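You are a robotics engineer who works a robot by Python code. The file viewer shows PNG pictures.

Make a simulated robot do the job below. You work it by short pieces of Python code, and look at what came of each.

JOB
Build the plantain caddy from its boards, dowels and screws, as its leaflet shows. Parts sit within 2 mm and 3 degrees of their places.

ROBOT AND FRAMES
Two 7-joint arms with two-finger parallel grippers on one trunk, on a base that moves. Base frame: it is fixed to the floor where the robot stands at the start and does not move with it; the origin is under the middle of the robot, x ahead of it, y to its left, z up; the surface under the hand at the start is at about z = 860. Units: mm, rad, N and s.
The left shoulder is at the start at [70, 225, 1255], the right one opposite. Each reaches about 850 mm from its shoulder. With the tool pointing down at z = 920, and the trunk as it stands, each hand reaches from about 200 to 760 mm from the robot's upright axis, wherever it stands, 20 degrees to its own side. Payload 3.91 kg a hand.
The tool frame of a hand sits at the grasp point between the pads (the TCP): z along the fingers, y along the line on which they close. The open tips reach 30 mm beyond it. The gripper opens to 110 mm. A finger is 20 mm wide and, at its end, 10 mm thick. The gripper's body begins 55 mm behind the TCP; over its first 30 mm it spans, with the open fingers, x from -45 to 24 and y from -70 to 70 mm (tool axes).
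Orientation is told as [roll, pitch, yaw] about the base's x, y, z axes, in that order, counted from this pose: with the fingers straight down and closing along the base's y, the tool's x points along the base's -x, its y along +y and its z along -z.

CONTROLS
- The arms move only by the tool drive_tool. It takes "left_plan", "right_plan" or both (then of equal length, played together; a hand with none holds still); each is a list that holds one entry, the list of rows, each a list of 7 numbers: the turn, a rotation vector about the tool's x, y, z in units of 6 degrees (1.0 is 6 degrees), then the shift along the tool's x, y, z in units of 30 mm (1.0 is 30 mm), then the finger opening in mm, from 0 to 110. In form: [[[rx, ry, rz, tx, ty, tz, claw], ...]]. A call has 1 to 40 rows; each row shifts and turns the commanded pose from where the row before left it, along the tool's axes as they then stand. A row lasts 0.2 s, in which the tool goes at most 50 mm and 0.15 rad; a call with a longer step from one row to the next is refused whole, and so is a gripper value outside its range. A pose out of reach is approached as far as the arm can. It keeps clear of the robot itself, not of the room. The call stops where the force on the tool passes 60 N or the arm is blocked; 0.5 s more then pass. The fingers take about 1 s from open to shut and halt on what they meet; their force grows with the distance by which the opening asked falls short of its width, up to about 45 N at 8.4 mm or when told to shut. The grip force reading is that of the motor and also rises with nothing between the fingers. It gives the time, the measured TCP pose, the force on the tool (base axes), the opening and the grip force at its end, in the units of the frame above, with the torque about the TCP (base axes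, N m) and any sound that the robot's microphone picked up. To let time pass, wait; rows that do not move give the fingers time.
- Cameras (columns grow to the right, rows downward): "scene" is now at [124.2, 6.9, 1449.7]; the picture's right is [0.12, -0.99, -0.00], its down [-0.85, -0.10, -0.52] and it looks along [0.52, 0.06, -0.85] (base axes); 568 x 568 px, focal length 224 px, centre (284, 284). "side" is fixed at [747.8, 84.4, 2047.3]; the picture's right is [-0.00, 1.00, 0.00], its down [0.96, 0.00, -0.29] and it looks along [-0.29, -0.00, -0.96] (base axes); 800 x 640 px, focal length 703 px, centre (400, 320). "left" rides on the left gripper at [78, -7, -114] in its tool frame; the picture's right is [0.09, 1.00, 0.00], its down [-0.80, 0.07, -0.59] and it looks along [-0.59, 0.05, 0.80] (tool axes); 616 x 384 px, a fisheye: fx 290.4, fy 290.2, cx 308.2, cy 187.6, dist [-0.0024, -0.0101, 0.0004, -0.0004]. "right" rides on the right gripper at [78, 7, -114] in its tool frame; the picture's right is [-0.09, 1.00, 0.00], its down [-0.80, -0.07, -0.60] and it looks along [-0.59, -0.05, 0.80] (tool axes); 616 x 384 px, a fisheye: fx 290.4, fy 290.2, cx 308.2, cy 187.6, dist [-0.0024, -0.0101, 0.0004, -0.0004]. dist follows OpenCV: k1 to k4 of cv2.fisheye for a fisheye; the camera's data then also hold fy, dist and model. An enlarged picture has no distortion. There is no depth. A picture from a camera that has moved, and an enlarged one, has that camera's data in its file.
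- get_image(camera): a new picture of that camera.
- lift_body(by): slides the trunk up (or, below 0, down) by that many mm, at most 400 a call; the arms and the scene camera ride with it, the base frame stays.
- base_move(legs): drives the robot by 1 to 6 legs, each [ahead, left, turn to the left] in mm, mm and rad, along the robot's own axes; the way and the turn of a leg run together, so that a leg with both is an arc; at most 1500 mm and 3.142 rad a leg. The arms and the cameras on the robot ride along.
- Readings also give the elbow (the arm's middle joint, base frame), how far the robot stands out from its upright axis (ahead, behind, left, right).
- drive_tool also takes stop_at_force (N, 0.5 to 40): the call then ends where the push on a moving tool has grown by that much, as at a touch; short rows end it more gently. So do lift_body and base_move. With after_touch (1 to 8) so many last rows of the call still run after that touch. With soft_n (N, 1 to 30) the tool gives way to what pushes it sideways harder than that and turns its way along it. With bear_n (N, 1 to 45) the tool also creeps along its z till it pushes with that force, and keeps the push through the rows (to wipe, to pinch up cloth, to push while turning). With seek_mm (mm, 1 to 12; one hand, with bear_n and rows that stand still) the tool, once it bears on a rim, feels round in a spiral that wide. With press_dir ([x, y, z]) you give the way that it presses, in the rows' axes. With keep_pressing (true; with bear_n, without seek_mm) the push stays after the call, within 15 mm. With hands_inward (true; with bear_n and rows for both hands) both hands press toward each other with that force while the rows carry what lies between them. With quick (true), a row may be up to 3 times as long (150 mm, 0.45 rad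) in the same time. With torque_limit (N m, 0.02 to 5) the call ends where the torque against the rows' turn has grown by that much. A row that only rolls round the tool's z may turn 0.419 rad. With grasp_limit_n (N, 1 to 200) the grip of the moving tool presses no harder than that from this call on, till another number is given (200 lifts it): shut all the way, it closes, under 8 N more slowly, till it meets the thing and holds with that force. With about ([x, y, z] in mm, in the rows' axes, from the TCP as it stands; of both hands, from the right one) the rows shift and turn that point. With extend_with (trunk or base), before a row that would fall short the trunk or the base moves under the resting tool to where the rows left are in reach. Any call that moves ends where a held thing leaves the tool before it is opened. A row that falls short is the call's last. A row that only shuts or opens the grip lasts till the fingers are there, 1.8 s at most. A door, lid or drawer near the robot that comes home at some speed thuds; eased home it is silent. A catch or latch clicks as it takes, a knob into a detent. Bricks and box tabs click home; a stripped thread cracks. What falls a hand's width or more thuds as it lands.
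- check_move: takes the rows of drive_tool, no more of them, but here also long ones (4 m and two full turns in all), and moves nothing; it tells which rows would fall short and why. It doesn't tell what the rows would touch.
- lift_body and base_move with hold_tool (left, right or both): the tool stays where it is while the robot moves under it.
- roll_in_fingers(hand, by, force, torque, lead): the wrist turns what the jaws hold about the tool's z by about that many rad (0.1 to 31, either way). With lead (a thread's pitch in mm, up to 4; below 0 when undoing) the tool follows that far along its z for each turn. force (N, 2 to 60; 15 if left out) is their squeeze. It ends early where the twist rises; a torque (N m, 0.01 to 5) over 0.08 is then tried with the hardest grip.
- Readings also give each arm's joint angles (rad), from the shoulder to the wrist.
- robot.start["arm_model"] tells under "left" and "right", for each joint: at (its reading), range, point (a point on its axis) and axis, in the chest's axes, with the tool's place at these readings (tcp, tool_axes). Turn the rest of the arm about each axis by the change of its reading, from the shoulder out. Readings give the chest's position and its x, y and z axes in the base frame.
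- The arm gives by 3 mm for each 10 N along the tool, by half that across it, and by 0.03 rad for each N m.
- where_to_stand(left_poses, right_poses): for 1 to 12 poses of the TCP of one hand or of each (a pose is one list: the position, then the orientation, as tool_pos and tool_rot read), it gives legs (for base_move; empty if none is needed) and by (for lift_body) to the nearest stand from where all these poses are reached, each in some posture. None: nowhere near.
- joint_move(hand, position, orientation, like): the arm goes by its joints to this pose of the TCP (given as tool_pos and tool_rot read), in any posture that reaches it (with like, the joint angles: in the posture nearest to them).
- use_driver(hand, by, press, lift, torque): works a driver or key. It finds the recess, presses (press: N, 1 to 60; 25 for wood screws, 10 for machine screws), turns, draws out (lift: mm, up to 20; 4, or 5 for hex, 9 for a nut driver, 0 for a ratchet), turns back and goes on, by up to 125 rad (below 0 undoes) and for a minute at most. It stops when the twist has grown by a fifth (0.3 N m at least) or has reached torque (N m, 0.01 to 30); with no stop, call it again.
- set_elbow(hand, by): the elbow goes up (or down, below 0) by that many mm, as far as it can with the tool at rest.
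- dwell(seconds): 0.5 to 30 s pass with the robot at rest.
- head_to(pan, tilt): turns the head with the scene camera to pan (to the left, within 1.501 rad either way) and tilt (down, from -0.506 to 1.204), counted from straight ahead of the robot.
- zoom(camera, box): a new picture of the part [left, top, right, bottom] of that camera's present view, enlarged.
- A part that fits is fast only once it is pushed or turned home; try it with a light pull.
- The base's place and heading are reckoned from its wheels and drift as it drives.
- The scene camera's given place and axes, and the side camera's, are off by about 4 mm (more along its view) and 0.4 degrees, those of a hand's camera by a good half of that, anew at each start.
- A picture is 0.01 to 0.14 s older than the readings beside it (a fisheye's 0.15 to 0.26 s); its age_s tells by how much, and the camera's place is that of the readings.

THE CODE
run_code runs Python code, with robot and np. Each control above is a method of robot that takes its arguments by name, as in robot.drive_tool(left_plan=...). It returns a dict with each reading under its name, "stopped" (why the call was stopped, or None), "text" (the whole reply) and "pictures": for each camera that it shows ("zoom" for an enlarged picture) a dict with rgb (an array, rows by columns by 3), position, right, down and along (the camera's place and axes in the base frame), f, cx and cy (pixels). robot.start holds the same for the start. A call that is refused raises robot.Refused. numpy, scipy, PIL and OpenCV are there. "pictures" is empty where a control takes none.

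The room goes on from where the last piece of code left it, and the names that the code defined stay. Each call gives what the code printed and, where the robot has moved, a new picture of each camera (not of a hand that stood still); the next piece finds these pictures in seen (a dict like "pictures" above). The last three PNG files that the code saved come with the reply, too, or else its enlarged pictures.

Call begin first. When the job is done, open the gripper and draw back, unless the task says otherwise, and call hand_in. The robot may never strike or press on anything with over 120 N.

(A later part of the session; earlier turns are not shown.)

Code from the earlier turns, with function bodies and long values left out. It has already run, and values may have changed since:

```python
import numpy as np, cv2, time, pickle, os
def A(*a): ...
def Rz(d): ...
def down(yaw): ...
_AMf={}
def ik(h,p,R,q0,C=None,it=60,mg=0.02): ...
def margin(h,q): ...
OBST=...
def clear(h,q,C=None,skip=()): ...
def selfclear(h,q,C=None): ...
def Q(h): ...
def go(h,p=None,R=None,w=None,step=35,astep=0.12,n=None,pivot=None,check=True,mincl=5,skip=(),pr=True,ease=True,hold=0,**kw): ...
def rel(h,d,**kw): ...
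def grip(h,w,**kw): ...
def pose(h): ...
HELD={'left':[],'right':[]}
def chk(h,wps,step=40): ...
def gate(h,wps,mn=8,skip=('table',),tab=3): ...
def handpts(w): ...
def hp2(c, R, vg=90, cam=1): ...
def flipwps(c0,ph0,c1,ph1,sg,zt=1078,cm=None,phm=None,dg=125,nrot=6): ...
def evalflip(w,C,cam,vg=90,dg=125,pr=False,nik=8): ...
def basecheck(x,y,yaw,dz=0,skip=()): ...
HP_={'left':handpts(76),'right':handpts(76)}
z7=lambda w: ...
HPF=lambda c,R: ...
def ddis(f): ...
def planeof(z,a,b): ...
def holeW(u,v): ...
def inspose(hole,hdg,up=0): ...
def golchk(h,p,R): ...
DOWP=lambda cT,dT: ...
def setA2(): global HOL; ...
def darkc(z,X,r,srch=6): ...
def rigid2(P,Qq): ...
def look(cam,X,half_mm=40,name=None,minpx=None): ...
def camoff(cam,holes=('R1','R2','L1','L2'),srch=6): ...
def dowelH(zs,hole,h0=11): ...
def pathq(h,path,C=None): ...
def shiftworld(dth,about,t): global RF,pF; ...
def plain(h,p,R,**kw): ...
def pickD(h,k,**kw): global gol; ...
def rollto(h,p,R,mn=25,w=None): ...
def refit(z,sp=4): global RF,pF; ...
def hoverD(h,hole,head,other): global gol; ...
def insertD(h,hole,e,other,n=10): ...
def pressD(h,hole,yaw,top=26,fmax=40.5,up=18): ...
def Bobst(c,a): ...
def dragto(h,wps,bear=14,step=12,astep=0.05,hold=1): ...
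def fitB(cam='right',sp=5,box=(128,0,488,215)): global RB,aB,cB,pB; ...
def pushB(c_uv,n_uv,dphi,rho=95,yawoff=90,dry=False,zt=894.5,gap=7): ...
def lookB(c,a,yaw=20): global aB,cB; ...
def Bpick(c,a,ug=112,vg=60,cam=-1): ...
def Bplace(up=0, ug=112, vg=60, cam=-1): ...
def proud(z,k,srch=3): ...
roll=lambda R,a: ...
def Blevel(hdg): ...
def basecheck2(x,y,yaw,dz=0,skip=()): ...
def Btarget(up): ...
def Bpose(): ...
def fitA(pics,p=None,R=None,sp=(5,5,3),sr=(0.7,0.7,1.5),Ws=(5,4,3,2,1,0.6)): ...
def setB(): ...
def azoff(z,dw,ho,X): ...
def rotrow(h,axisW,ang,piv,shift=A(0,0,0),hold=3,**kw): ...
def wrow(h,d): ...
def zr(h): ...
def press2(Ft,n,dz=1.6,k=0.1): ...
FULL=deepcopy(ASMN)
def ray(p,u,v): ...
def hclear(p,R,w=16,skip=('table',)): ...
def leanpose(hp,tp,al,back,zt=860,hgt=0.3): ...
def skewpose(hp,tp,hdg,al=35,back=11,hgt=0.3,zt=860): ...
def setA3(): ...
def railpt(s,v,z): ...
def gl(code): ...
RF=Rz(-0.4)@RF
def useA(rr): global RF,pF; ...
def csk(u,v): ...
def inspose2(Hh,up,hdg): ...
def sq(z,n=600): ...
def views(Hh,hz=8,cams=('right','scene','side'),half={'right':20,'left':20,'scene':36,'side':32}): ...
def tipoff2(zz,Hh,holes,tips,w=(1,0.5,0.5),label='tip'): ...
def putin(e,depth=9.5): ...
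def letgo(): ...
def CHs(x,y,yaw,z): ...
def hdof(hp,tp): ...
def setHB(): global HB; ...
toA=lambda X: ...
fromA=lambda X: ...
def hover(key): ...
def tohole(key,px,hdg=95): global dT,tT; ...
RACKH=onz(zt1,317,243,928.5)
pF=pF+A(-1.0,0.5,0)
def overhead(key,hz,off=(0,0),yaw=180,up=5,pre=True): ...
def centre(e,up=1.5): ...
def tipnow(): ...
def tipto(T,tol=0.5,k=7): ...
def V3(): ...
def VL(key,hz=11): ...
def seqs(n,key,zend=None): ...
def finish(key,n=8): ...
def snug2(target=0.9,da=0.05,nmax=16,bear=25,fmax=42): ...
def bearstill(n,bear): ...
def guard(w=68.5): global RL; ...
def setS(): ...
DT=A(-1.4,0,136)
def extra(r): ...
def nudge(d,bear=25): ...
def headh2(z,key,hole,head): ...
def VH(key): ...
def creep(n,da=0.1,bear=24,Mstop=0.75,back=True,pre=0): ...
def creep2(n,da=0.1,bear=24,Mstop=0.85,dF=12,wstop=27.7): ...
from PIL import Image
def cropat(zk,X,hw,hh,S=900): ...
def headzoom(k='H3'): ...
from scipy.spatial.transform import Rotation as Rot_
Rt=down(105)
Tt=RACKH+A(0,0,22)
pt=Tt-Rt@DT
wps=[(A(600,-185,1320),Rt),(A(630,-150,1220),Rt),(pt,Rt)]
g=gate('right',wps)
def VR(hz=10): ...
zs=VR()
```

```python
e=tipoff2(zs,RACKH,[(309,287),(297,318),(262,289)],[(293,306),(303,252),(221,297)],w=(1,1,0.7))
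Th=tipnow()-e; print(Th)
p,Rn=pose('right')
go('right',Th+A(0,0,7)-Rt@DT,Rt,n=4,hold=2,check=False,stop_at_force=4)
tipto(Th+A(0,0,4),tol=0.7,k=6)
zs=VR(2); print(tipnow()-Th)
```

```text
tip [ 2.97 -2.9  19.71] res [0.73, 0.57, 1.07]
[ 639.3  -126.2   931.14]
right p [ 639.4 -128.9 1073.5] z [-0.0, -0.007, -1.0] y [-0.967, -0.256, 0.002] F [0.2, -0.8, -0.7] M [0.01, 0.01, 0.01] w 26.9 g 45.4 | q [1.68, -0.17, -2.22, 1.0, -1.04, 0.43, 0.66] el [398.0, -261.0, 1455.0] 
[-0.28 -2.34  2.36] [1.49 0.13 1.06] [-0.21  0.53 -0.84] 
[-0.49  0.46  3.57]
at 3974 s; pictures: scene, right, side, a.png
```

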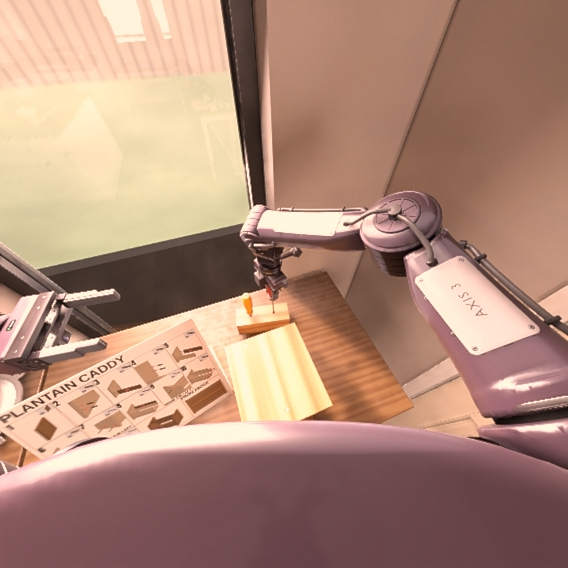

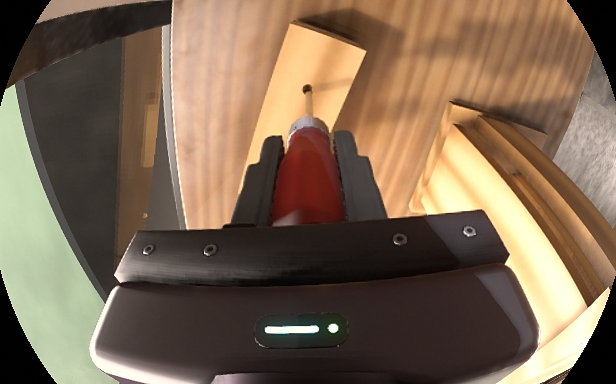

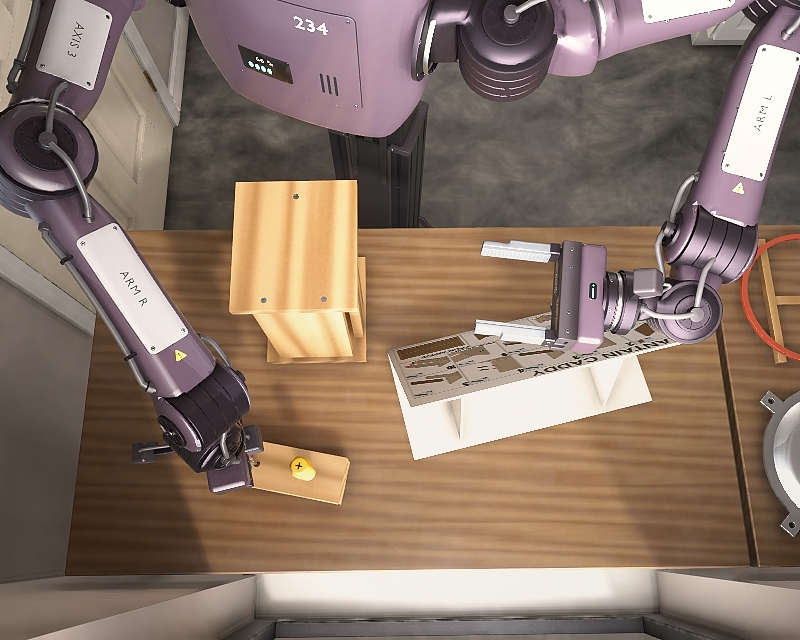

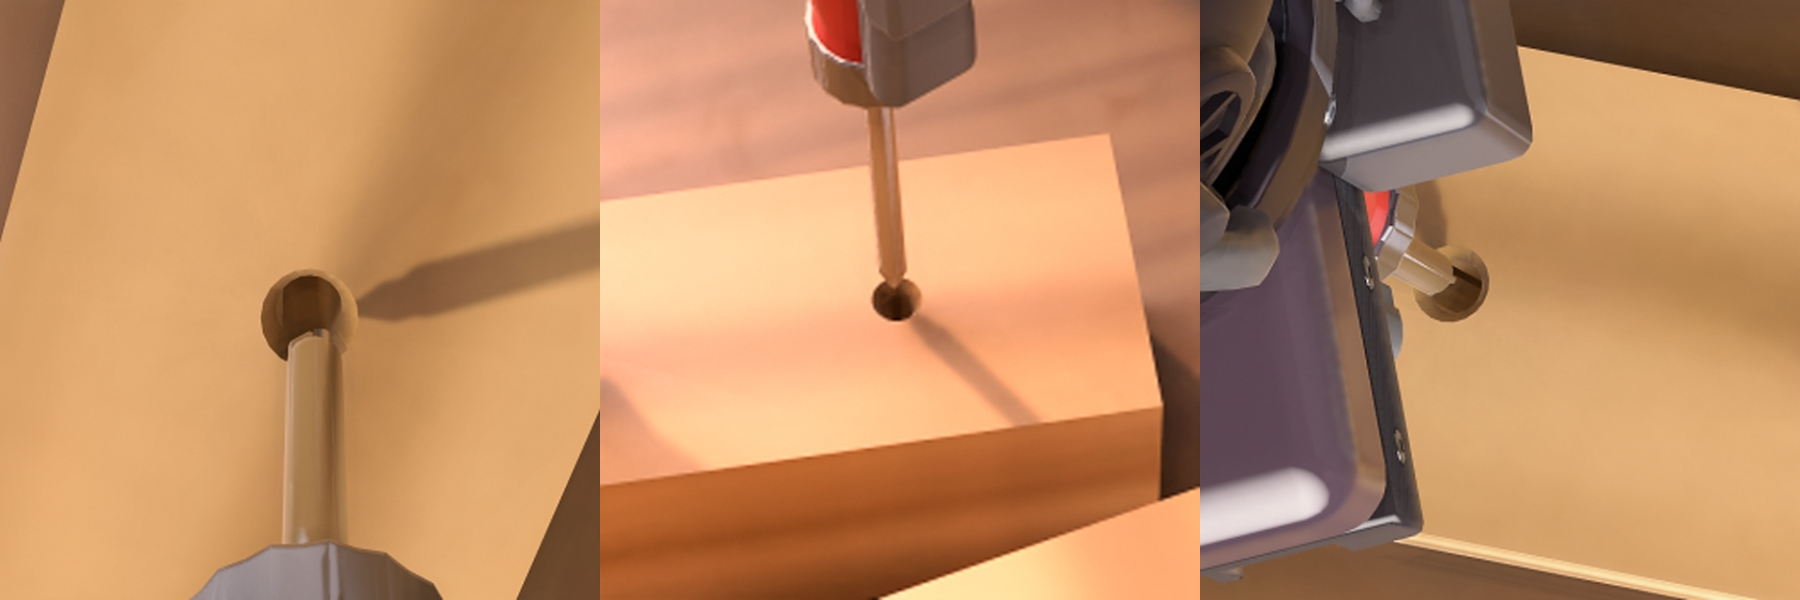

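```python
e=tipoff2(zs,RACKH,[(309,317),(297,299),(252,283)],[(319,329),(293,289),(253,279)],w=(1,1,0.5))
Th=tipnow()-e; print(Th)
p,Rn=pose('right')
r=go('right',Th+A(0,0,-8)-Rt@DT,Rt,n=6,hold=1,check=False,stop_at_force=4)
if not r['stopped']:
    r=go('right',Th+A(0,0,-40)-Rt@DT,Rt,n=8,hold=1,check=False,stop_at_force=4)
print(tipnow()-Th)
zs=VR(10)
```

```text
tip [-0.49  0.44  4.44] res [0.85, 0.58, 0.65]
[ 639.3  -126.18  930.26]
right p [ 640.7 -127.8 1059. ] z [-0.001, -0.001, -1.0] y [-0.966, -0.258, 0.001] F [0.3, 0.7, -0.4] M [-0.01, -0.01, -0.01] w 26.9 g 45.2 | q [1.6, -0.17, -2.14, 0.93, -1.1, 0.36, 0.58] el [398.0, -264.0, 1434.0] 
right p [ 639.4 -127.7 1025. ] z [0.001, -0.001, -1.0] y [-0.966, -0.258, -0.001] F [-0.3, -0.4, 0.3] M [-0.05, -0.07, -0.01] w 26.9 g 44.7 | q [1.54, -0.19, -2.16, 0.87, -1.08, 0.33, 0.56] el [398.0, -252.0, 1406.0] 
[ -0.1   -0.26 -41.27]
at 3978 s; pictures: scene, right, side, a.png
```

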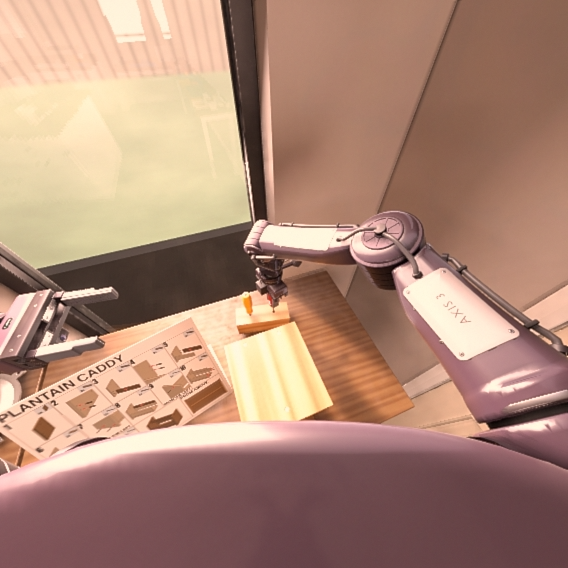

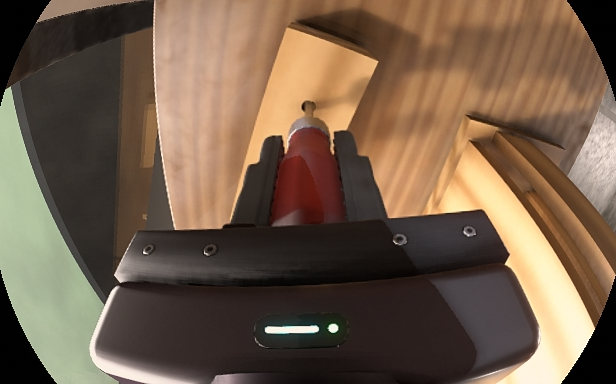

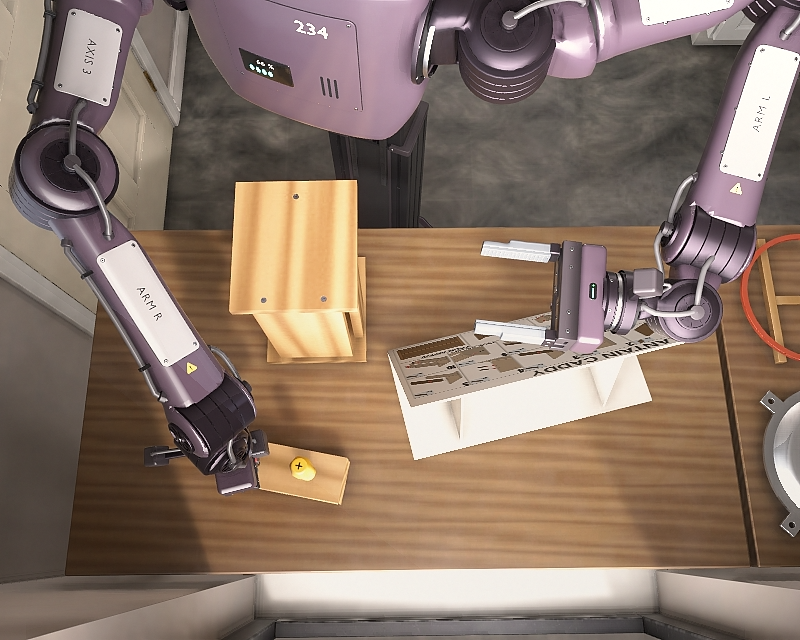

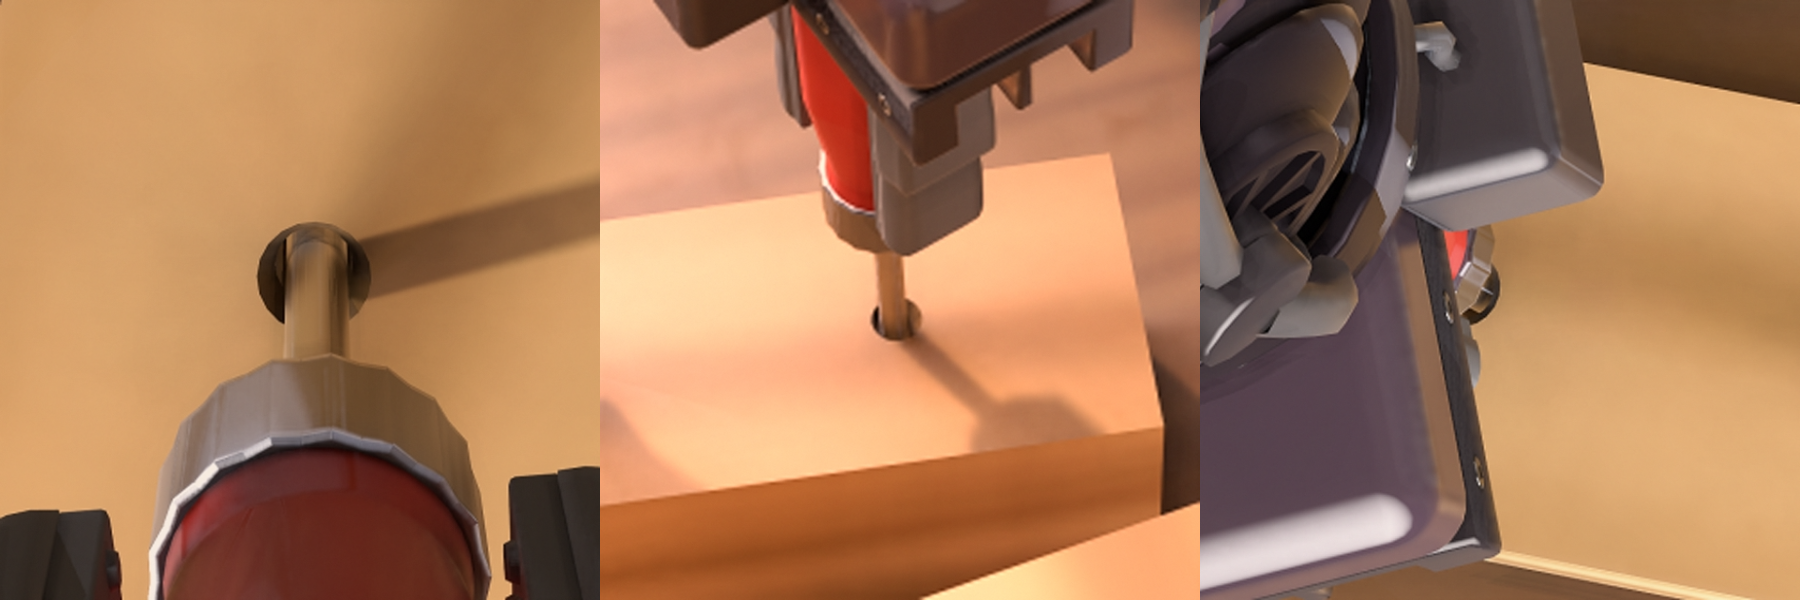

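```python
r=go('right',Th+A(0,0,-69)-Rt@DT,Rt,n=14,hold=1,check=False,stop_at_force=3)
print(tipnow()-Th)
zs=VR(20)
```

```text
>>  / stopped in row 14 (right hand): the force on the tool changed by as much as was asked; the commanded pose now lies on the row's line, as far along as the tool got
right p [ 640.2 -127.8 1001.2] z [0.001, 0.001, -1.0] y [-0.966, -0.258, -0.001] F [0.9, -0.8, 0.5] M [-0.19, 0.06, 0.04] w 26.9 g 45.6 | q [1.47, -0.22, -2.2, 0.78, -1.05, 0.34, 0.54] el [397.0, -242.0, 1390.0] | STOP stopped in row 14 (right hand): the force on the tool changed by as much as was asked; the commanded pose now lies on the row's line, as far along as the tool got
[  0.63  -0.1  -65.06]
at 3982 s; pictures: scene, right, side, a.png
```

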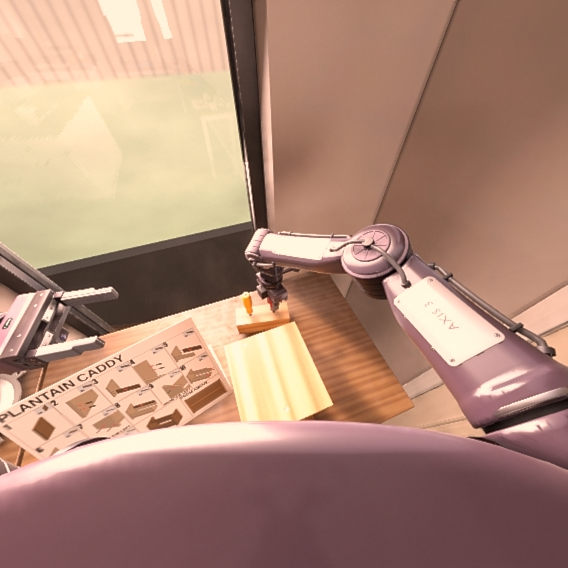

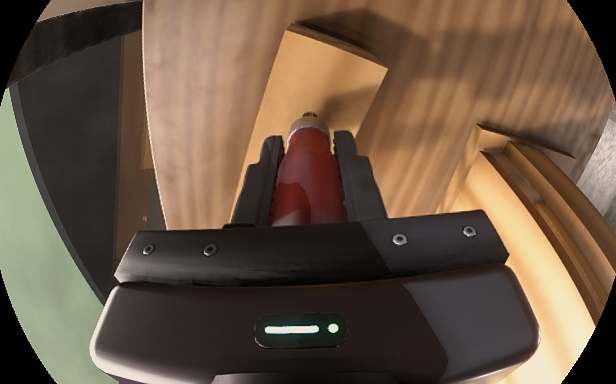

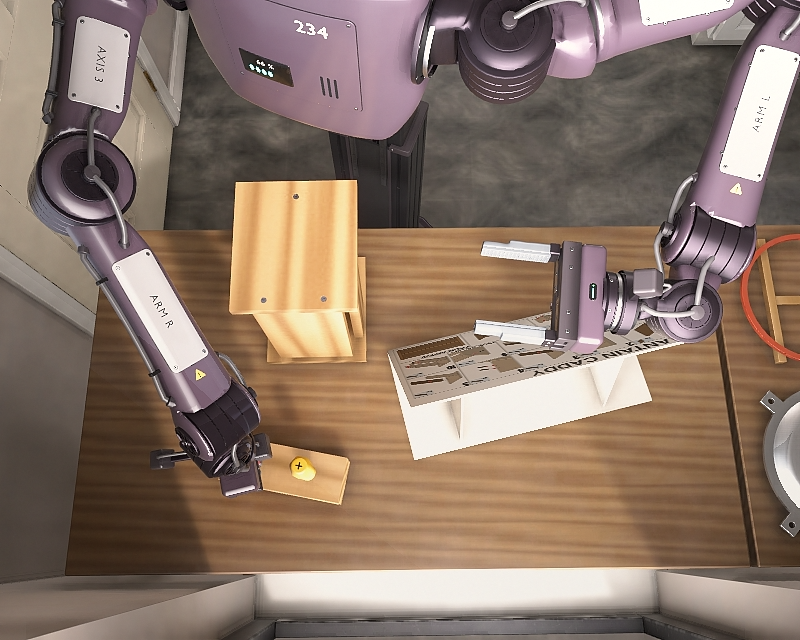

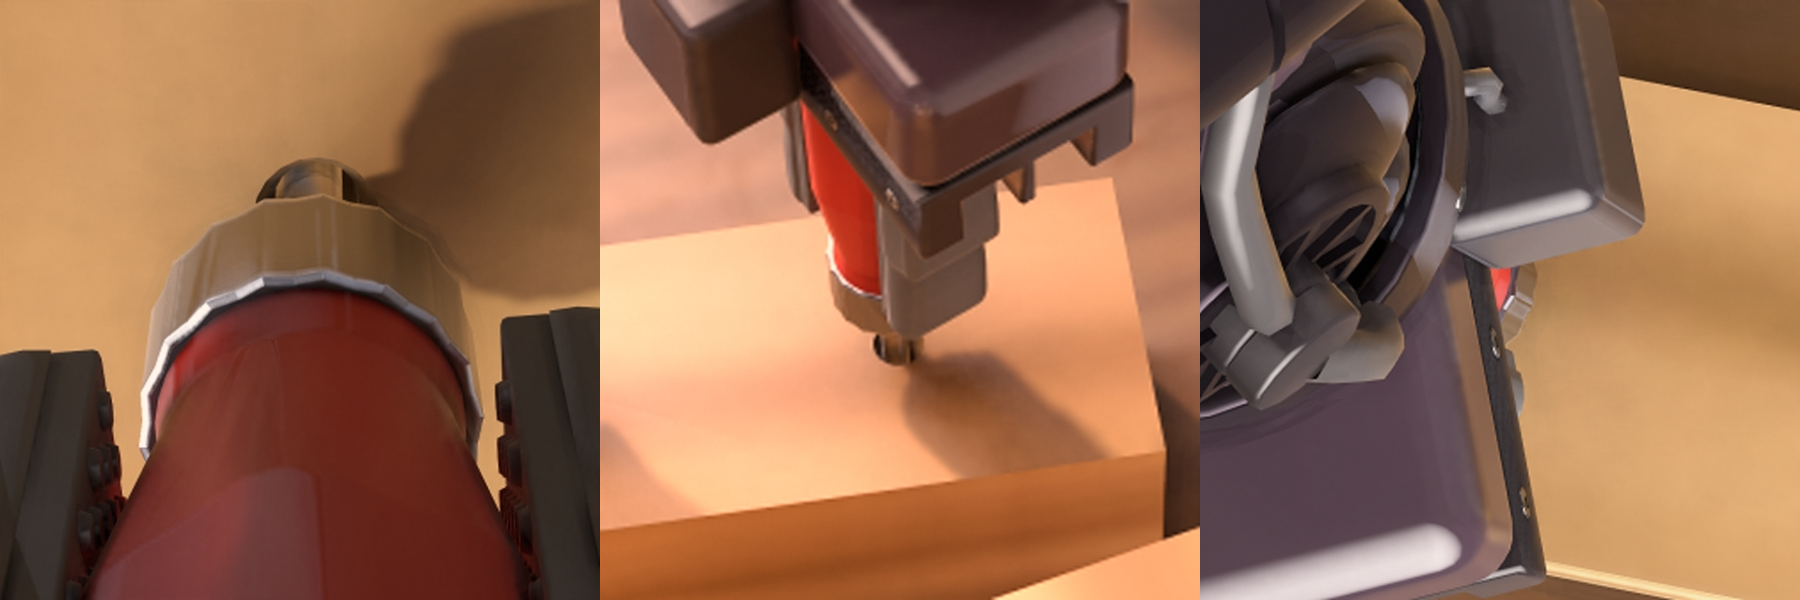

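```python
grip('right',40); grip('right',54)
HELD['right']=[]; HP_['right']=handpts(54)
r=rel('right',A(0,0,120),step=15,hold=1,check=False,stop_at_force=4)
print(r.get('heard'))
OBST['red']=(A(639.5,-127,992),np.eye(3),A(17,17,68))
zs=VR(60)
```

```text
right p [ 641.5 -128.2 1121.8] z [-0.003, 0.0, -1.0] y [-0.966, -0.258, 0.003] F [1.2, -0.1, 0.3] M [-0.01, 0.02, -0.01] w 53.4 g 0.1 | q [1.72, -0.12, -2.04, 1.0, -1.22, 0.38, 0.57] el [394.0, -271.0, 1467.0] 
None
at 3989 s; pictures: scene, right, side, a.png
```

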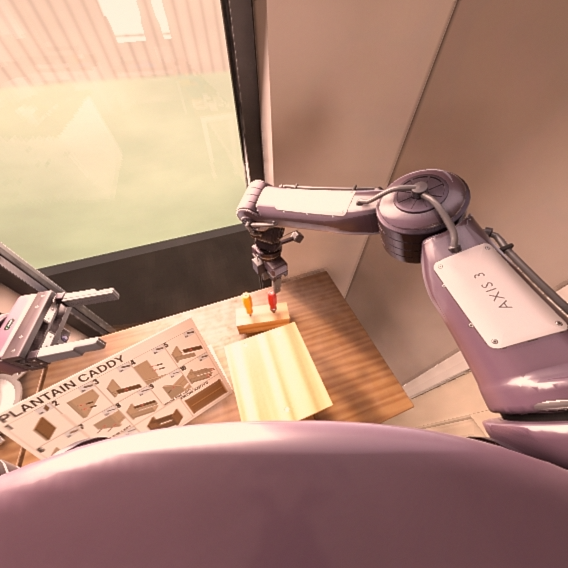

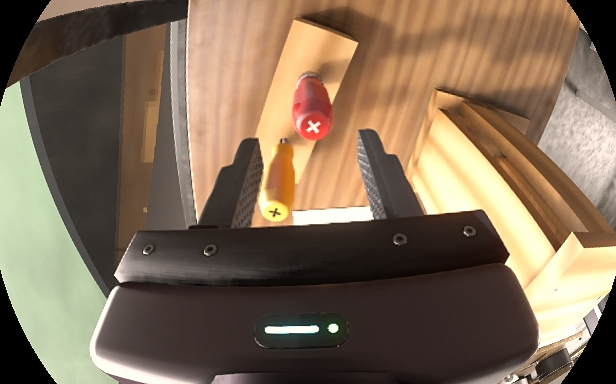

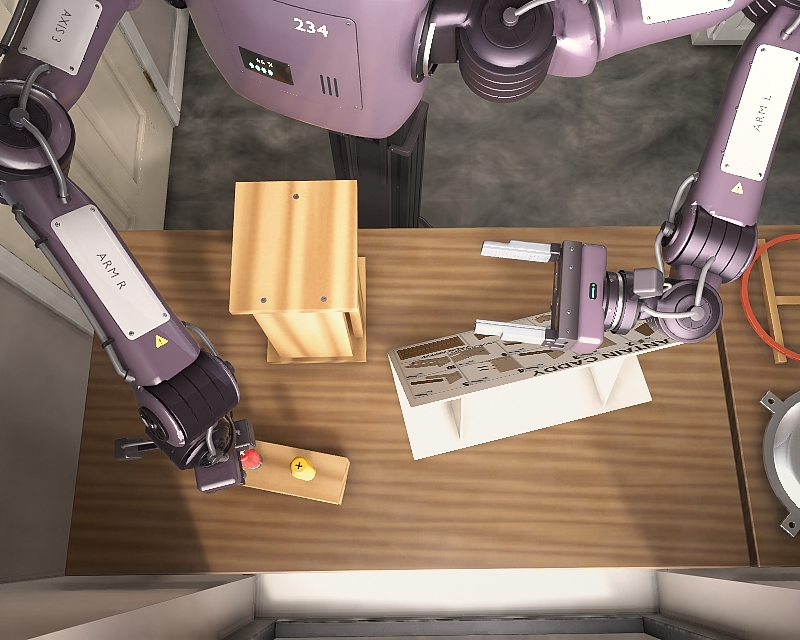

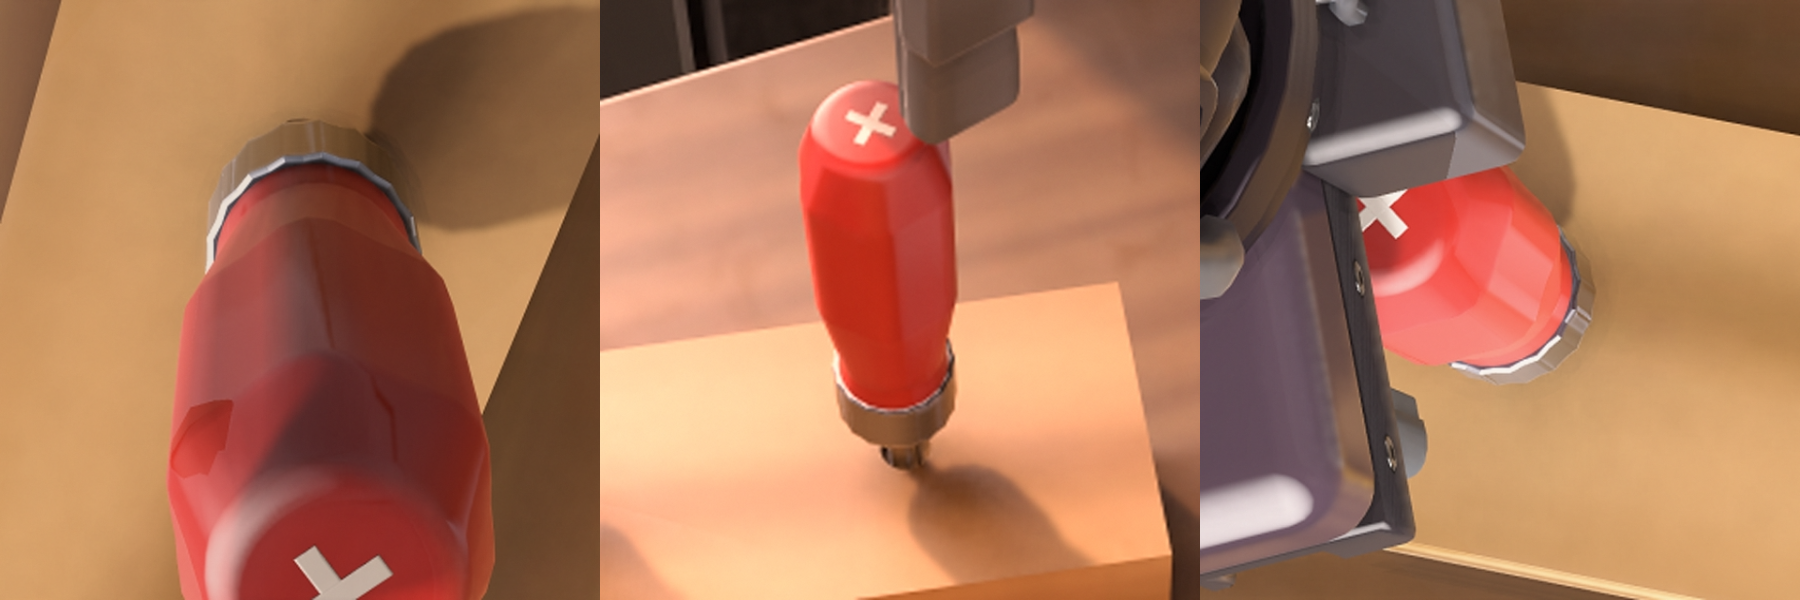

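```python
wps=[(A(630,-150,1220),Rt),(A(560,-230,1320),Rt)]
print(gate('right',wps)); chk('right',wps)
for p_,R_ in wps:
    r=go('right',p_,R_,step=30,hold=1,stop_at_force=8)
print('pF',pF,'RF',RF.round(3))
for k in ('A','rail1','rail-1','botb','hand','B'):
    c,R_,h_=OBST[k]; print(k,'centre in F',(RF.T@(c-pF)).round(1),'half',h_, 'axes',(RF.T@R_).round(2).tolist())
for k in ('table','wallR','wallF','wallF2','pane','leaf','leafb','knob'):
    print(k,[np.round(x,2).tolist() for x in OBST[k]])
print(type(FULL), len(FULL)); print(FULL if len(str(FULL))<3000 else str(FULL)[:3000])
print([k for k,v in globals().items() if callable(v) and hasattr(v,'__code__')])
```

```text
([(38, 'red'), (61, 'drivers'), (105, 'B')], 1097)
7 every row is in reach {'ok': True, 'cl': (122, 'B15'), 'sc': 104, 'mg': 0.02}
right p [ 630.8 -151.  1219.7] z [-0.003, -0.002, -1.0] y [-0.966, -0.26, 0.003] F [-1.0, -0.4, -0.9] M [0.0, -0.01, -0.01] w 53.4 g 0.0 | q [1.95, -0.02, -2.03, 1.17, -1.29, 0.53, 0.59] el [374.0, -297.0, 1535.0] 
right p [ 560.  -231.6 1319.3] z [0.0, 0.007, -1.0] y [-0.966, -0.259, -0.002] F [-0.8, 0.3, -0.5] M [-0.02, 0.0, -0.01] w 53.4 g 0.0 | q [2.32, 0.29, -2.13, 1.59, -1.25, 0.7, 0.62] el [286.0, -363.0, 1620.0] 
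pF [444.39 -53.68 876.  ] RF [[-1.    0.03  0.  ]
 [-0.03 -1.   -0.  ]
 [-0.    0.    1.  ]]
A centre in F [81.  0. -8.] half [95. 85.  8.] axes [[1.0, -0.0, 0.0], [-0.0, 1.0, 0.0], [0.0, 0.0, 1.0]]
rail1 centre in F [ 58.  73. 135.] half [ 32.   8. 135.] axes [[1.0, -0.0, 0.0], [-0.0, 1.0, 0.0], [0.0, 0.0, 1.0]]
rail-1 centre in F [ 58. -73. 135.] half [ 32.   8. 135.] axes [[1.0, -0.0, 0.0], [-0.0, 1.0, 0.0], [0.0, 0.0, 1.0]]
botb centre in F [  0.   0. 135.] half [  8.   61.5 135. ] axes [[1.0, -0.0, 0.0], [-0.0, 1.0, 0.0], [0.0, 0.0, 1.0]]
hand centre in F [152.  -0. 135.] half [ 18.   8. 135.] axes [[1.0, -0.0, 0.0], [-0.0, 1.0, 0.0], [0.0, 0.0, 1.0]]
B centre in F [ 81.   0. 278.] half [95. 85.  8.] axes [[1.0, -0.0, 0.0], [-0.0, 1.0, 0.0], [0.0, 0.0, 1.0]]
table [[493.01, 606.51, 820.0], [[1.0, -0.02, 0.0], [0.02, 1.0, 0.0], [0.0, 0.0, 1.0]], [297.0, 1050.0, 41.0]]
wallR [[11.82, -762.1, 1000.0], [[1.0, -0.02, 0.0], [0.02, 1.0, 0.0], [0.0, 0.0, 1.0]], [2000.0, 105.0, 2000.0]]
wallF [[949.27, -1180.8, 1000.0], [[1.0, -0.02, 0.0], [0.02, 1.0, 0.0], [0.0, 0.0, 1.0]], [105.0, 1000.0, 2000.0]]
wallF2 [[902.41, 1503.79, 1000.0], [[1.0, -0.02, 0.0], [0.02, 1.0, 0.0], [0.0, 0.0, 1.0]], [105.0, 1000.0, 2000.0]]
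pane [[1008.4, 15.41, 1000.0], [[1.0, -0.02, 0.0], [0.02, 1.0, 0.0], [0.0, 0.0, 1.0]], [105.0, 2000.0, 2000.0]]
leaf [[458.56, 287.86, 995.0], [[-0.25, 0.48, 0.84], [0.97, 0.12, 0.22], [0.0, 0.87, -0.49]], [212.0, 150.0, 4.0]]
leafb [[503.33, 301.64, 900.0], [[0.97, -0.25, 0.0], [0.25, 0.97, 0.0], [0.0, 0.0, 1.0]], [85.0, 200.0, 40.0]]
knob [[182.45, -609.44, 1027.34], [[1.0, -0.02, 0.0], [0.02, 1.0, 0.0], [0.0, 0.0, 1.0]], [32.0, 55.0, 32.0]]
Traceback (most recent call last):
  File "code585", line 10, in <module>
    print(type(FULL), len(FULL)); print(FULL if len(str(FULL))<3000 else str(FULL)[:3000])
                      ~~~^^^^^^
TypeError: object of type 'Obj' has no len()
at 4000 s; pictures: scene, right, side
```

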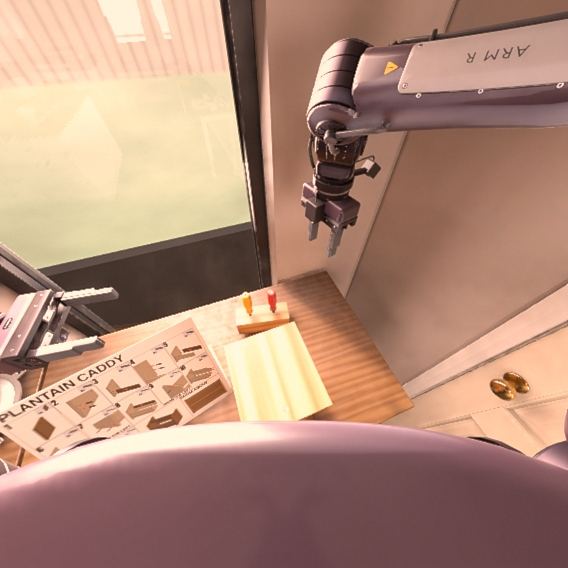

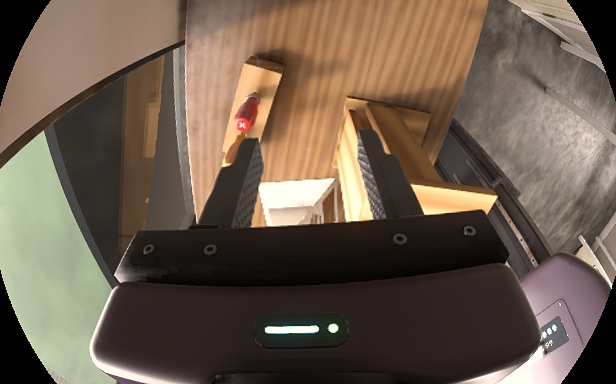

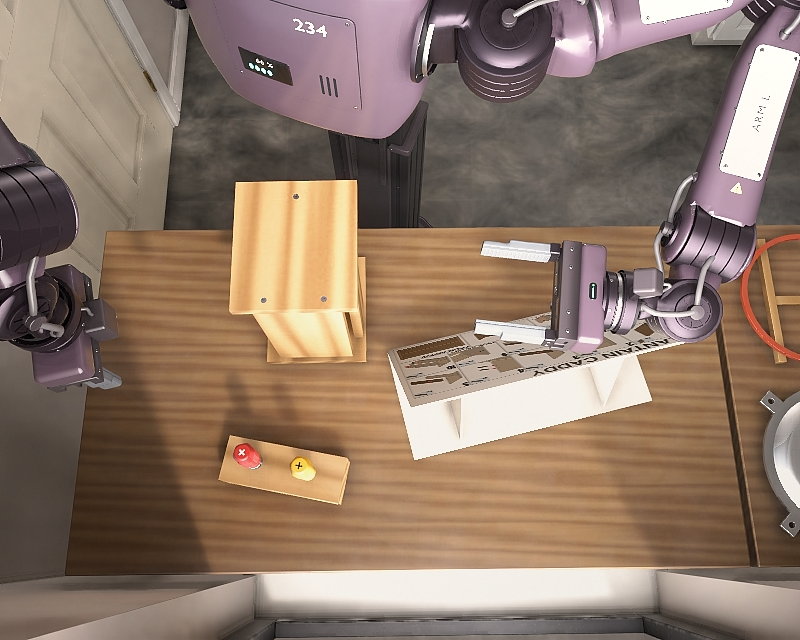

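```python
import inspect
names=[k for k,v in globals().items() if callable(v) and hasattr(v,'__code__') and v.__code__.co_filename.startswith('code')]
print(names)
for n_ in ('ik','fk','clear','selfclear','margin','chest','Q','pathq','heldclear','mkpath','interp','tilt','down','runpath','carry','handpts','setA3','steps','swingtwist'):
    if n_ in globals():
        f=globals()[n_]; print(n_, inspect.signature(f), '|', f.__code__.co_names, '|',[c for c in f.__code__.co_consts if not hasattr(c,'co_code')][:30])
am=robot.start['arm_model']['right']; print(am)
```

```text
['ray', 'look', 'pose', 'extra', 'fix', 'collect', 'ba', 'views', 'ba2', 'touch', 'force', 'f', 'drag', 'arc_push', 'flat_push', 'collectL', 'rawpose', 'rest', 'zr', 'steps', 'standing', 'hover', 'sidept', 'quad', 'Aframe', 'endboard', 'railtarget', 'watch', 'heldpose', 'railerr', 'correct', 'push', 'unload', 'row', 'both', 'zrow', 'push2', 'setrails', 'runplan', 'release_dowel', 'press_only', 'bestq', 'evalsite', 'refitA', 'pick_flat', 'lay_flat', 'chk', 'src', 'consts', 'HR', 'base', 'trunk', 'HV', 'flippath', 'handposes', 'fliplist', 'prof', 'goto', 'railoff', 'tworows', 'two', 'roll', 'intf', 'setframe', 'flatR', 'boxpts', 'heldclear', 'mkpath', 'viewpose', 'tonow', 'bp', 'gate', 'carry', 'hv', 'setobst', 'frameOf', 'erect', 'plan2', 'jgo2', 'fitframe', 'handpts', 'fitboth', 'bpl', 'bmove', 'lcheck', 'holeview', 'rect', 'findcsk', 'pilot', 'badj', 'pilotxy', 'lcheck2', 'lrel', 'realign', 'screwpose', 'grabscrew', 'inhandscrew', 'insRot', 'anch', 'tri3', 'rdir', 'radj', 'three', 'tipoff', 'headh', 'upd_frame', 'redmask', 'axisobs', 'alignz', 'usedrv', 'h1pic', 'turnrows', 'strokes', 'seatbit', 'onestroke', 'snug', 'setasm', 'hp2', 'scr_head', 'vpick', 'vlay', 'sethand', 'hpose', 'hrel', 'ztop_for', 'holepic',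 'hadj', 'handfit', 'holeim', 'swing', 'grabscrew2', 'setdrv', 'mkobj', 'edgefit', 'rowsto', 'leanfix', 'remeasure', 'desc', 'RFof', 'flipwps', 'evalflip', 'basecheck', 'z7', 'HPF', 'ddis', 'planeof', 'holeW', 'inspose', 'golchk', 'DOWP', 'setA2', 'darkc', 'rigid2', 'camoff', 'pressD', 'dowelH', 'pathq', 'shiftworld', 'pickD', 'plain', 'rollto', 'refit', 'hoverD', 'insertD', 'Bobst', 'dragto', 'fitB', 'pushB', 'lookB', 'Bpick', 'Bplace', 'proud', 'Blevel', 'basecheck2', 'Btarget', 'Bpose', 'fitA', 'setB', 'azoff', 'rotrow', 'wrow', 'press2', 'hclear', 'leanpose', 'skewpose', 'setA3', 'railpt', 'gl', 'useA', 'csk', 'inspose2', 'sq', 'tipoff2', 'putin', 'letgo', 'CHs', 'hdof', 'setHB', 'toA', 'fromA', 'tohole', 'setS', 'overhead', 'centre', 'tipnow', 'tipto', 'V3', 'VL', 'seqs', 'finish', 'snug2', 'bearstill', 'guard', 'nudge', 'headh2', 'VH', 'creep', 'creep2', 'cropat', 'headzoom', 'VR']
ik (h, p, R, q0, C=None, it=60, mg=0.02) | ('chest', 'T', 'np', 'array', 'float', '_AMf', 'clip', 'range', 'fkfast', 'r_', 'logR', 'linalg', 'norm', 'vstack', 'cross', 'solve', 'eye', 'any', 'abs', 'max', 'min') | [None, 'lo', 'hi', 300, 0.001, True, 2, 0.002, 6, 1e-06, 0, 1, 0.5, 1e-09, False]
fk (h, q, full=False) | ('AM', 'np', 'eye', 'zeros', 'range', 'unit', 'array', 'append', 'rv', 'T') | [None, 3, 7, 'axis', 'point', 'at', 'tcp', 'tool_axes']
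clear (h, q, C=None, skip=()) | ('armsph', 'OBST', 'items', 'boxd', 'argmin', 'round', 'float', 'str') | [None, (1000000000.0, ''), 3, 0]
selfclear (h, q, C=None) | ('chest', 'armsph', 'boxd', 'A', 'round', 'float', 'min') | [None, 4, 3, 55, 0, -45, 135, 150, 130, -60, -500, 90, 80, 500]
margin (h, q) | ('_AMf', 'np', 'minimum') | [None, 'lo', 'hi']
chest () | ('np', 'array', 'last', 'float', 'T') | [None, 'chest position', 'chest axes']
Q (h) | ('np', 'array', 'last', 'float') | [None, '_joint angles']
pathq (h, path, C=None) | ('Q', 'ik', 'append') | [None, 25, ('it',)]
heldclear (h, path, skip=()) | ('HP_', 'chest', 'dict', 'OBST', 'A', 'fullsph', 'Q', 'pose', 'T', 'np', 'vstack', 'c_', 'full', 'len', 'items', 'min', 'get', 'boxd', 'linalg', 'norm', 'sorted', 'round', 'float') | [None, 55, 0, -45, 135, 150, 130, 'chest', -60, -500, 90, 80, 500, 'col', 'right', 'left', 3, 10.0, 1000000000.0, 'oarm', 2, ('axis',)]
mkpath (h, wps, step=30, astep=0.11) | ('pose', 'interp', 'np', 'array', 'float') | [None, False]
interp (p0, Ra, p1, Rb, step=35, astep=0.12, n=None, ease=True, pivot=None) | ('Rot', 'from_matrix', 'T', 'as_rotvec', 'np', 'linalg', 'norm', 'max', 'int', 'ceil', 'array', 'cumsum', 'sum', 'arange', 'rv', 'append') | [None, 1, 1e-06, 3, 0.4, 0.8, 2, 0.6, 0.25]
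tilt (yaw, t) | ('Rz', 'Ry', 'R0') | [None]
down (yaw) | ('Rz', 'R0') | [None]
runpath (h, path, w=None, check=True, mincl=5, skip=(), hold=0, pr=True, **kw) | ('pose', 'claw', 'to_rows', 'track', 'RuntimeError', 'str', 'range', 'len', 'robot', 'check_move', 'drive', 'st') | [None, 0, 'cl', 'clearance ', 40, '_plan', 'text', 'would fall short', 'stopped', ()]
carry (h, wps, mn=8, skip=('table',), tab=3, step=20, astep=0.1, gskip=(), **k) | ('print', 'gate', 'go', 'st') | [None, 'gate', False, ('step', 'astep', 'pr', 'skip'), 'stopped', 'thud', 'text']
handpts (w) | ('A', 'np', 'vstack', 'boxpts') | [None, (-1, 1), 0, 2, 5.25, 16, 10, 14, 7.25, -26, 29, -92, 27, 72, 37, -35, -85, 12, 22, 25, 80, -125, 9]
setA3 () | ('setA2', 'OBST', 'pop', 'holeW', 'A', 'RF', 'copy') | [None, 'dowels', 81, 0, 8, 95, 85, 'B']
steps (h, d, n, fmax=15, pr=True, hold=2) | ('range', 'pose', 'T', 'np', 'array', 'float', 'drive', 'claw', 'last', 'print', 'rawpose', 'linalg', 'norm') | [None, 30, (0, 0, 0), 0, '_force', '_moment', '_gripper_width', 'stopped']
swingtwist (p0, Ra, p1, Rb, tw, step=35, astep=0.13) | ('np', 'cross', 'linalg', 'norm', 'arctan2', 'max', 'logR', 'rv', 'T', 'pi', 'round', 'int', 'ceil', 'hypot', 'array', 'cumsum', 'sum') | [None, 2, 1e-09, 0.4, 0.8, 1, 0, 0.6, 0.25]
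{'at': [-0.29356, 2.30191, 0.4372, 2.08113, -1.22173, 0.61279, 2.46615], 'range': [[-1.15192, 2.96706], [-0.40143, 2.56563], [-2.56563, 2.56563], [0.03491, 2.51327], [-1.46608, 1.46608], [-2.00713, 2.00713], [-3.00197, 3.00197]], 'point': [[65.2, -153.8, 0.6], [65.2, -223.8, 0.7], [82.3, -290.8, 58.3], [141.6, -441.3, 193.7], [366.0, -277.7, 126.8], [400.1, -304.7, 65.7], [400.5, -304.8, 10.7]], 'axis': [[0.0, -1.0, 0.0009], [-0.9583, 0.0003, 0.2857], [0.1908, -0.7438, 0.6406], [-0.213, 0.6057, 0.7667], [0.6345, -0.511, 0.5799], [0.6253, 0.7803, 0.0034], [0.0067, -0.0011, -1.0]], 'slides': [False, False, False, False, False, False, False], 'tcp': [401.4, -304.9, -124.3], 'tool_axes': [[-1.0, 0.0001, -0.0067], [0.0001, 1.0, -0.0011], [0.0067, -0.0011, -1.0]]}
at 4000 s; pictures: none, as the robot has not moved
```

```python
import time
PARTS={'A':(A(81,0,-8),A(95,85,8)),'B':(A(81,0,278),A(95,85,8)),'rail1':(A(58,73,135),A(32,8,135)),'rail-1':(A(58,-73,135),A(32,8,135)),'botb':(A(0,0,135),A(8,61.5,135)),'hand':(A(152,0,135),A(18,8,135))}
GP=A(154,0,135)
def Rv_(th): return Rot_.from_rotvec([0,-np.radians(th),0]).as_matrix()   # tipping, in F axes
def gripR(al,camup):
    a=np.radians(al); z_=A(-np.cos(a),0,-np.sin(a)); x_=A(-np.sin(a),0,np.cos(a))*(1 if camup else -1)
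    return np.c_[x_,np.cross(z_,x_),z_]
def tipposes(al,camup,pF_,RF_,Hend=A(385,-85,0),lift=12,ths=(0,8,16,24,32,40,50,60,70,80,90),dyaw=0):
    piv=A(-14,0,-16); out=[]
    H24=pF_+RF_@(piv+Rv_(24)@(GP-piv))
    for th in ths:
        Rc=RF_@Rv_(th); H=pF_+RF_@(piv+Rv_(th)@(GP-piv))
        if th>24:
            s=(th-24)/66; H=A(*(H24[:2]+(Hend[:2]-H24[:2])*s),H[2]+lift); Rc=Rz(dyaw*s)@Rc
        out.append((H,Rc@gripR(al,camup),Rc))
    return out
tp=tipposes(25,True,pF,RF); print([(H.round(0).tolist(),R_[:,2].round(2).tolist()) for H,R_,_ in tp[::2]])
def mkC(bx,by,yaw,cz): 
    R_=Rz(yaw); return (A(bx,by,cz)+R_@A(7,2,0),R_)
CAD=('A','B','rail1','rail-1','botb','hand')
rng=np.random.default_rng(0)
def evalpath(h,tp,C,q0):
    q=q0; mg=9; sc=1e9; qs=[]
    for i,(H,R_,Rc) in enumerate(tp):
        res=ik(h,H,R_,q,C,it=60 if i==0 else 30,mg=0.15)
        qn,ok=res[0],res[1]
        if not ok or (i and np.abs(qn-q).max()>0.7): return None
        q=qn; qs.append(q); mg=min(mg,float(np.min(margin(h,q)))); sc=min(sc,selfclear(h,q,C))
    return mg,sc,qs
print(ik('right',tp[0][0],tp[0][1],Q('right'),mkC(-200,0,0,1350)))
```

```text
[([290.0, -59.0, 1011.0], [0.91, 0.03, -0.42]), ([339.0, -57.0, 1051.0], [0.75, 0.03, -0.66]), ([369.0, -60.0, 1089.0], [0.54, 0.02, -0.84]), ([374.0, -68.0, 1098.0], [0.26, 0.01, -0.97]), ([379.0, -76.0, 1082.0], [-0.09, -0.0, -1.0]), ([385.0, -85.0, 1040.0], [-0.42, -0.01, -0.91])]
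(array([ 1.76, -0.18, -2.54,  1.91, -1.27, -1.11,  0.8 ]), True)
at 4000 s; pictures: none, as the robot has not moved
```

```python
t0=time.time(); results=[]
lo={h:_AMf[h]['lo'] for h in ('left','right')}; hi={h:_AMf[h]['hi'] for h in ('left','right')}
cands=[]
for h in ('right','left'):
  for bx in (-60,-140,-220):
    for by,yaw in ((10,0),(10,-10),(100,0),(100,-20),(-60,0),(-60,10),(10,15)):
      for cz in (1300,1400):
        cands.append((h,bx,by,yaw,cz))
for (h,bx,by,yaw,cz) in cands:
    C=mkC(bx,by,yaw,cz)
    for al in (20,30):
      for cu in (True,False):
        tp=tipposes(al,cu,pF,RF,ths=(0,16,32,50,70,90))
        bestr=None
        for k in range(3):
            q0=lo[h]+(hi[h]-lo[h])*rng.uniform(0.15,0.85,7) if k else Q(h)
            e_=evalpath(h,tp,C,q0)
            if e_ and e_[1]>15 and (bestr is None or e_[0]>bestr[0]): bestr=e_
        if bestr: results.append((round(bestr[0],2),bestr[1],h,bx,by,yaw,cz,al,cu,bestr[2]))
    if time.time()-t0>100: print('cut at',h,bx,by); break
results.sort(key=lambda x:-x[0])
print(len(results),time.time()-t0)
for x in results[:30]: print(x[:9],x[9][0].round(2),x[9][-1].round(2))
```

```text
7 35.864837646484375
(0.15, 26, 'right', -60, 10, -10, 1400, 20, True) [ 1.16  0.15 -2.25  1.95 -1.1  -1.86  0.08] [ 1.63 -0.   -2.09  1.18 -1.31  0.54 -0.64]
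(0.15, 19, 'right', -60, 10, -10, 1400, 30, True) [ 1.13  0.22 -2.09  2.   -1.32 -1.69  0.13] [ 1.64 -0.21 -2.36  0.94 -1.31  0.94 -0.76]
(0.15, 60, 'right', -140, 10, 0, 1400, 20, True) [ 1.22  0.27 -2.2   1.87 -1.3  -1.75  0.32] [ 1.71  0.02 -2.42  1.02 -1.1   0.84 -0.61]
(0.15, 26, 'right', -140, 100, 0, 1300, 20, True) [ 1.62  0.56 -2.34  2.3  -1.29 -1.66  0.33] [ 1.94  0.25 -2.39  1.2  -1.32  0.85 -0.84]
(0.15, 61, 'right', -140, -60, 0, 1400, 20, True) [ 1.1   0.14 -2.03  1.72 -1.32 -1.76  0.18] [ 1.59 -0.18 -2.31  0.72 -1.31  0.82 -0.73]
(0.15, 53, 'right', -140, 10, 15, 1400, 20, True) [ 1.23  0.58 -2.29  2.05 -0.88 -1.86  0.04] [ 1.65  0.57 -2.11  1.32 -1.31  0.48 -0.64]
(0.15, 51, 'right', -140, 10, 15, 1400, 30, True) [ 1.13  0.68 -2.04  2.09 -1.22 -1.7   0.15] [ 1.68  0.38 -2.34  1.11 -1.31  0.83 -0.75]
at 4000 s; pictures: none, as the robot has not moved
```

```python
t0=time.time(); res2=[]
qs0=[x[9][0] for x in results]
for bx in (-150,-180,-210):
  for by,yaw in ((10,0),(10,8),(10,15),(-40,0),(-40,8),(60,0),(60,8)):
    for cz in (1330,1370,1410):
      C=mkC(bx,by,yaw,cz)
      for al in (15,22):
        tp=tipposes(al,True,pF,RF,ths=(0,12,24,36,48,60,70,80,90))
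        pre=[(tp[0][0]-tp[0][1][:,2]*75,tp[0][1],None)]; post=[(tp[-1][0]+A(0,0,60),tp[-1][1],None)]
        b_=None
        for q0 in (qs0[2],qs0[5]):
            e_=evalpath('right',pre+tp+post,C,q0)
            if e_ and (b_ is None or e_[1]>b_[1]): b_=e_
        if b_:
            cl=min(clear('right',q,C,skip=CAD)[0] for q in b_[2])
            res2.append((b_[1],cl,bx,by,yaw,cz,al,round(min(q[3] for q in b_[2]),2),round(min(q[5] for q in b_[2]),2),b_[2]))
res2.sort(key=lambda x:-x[0]); print(time.time()-t0,len(res2))
for x in res2[:40]: print(x[:9],x[9][0].round(2),x[9][-2].round(2))
```

```text
13.969188451766968 10
(55, 112, -210, -40, 8, 1410, 15, np.float64(0.55), np.float64(-1.86)) [ 1.26  0.31 -2.3   1.93 -0.65 -1.86 -0.2 ] [ 1.53 -0.04 -2.33  0.55 -1.31  0.79 -0.86]
(44, 112, -180, -40, 0, 1410, 15, np.float64(0.5), np.float64(-1.86)) [ 1.25  0.16 -2.31  1.91 -0.65 -1.86 -0.22] [ 1.51 -0.23 -2.39  0.5  -1.3   0.84 -0.85]
(42, 112, -210, -40, 8, 1370, 15, np.float64(0.7), np.float64(-1.86)) [ 1.38  0.36 -2.32  2.07 -0.43 -1.86 -0.41] [ 1.65  0.01 -2.33  0.7  -1.31  0.81 -0.8 ]
(37, 112, -210, 10, 8, 1370, 15, np.float64(0.91), np.float64(-1.86)) [ 1.44  0.44 -2.42  2.14 -0.58 -1.86 -0.2 ] [ 1.73  0.15 -2.42  0.91 -1.17  0.82 -0.72]
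(31, 113, -180, 10, 8, 1410, 22, np.float64(0.81), np.float64(-1.86)) [ 1.2   0.53 -2.18  2.11 -0.96 -1.86 -0.03] [ 1.61  0.11 -2.42  0.81 -1.25  0.88 -0.81]
(29, 112, -180, -40, 0, 1370, 15, np.float64(0.66), np.float64(-1.86)) [ 1.37  0.2  -2.33  2.05 -0.41 -1.86 -0.45] [ 1.64 -0.17 -2.34  0.66 -1.31  0.84 -0.8 ]
(26, 112, -180, 10, 0, 1370, 15, np.float64(0.84), np.float64(-1.86)) [ 1.43  0.29 -2.41  2.13 -0.55 -1.86 -0.25] [ 1.7  -0.01 -2.33  0.84 -1.25  0.79 -0.77]
(22, 113, -150, 10, 0, 1410, 22, np.float64(0.78), np.float64(-1.86)) [ 1.2   0.38 -2.21  2.1  -0.93 -1.86 -0.08] [ 1.6  -0.07 -2.42  0.78 -1.25  0.89 -0.8 ]
(7, 112, -180, 10, 0, 1330, 15, np.float64(0.89), np.float64(-1.86)) [ 1.48  0.39 -2.32  2.25 -0.56 -1.86 -0.35] [ 1.78  0.01 -2.31  0.89 -1.31  0.81 -0.8 ]
(1, 113, -150, 10, 0, 1370, 22, np.float64(0.86), np.float64(-1.86)) [ 1.23  0.48 -2.13  2.23 -0.87 -1.86 -0.24] [ 1.69 -0.03 -2.38  0.86 -1.31  0.9  -0.81]
at 4000 s; pictures: none, as the robot has not moved
```

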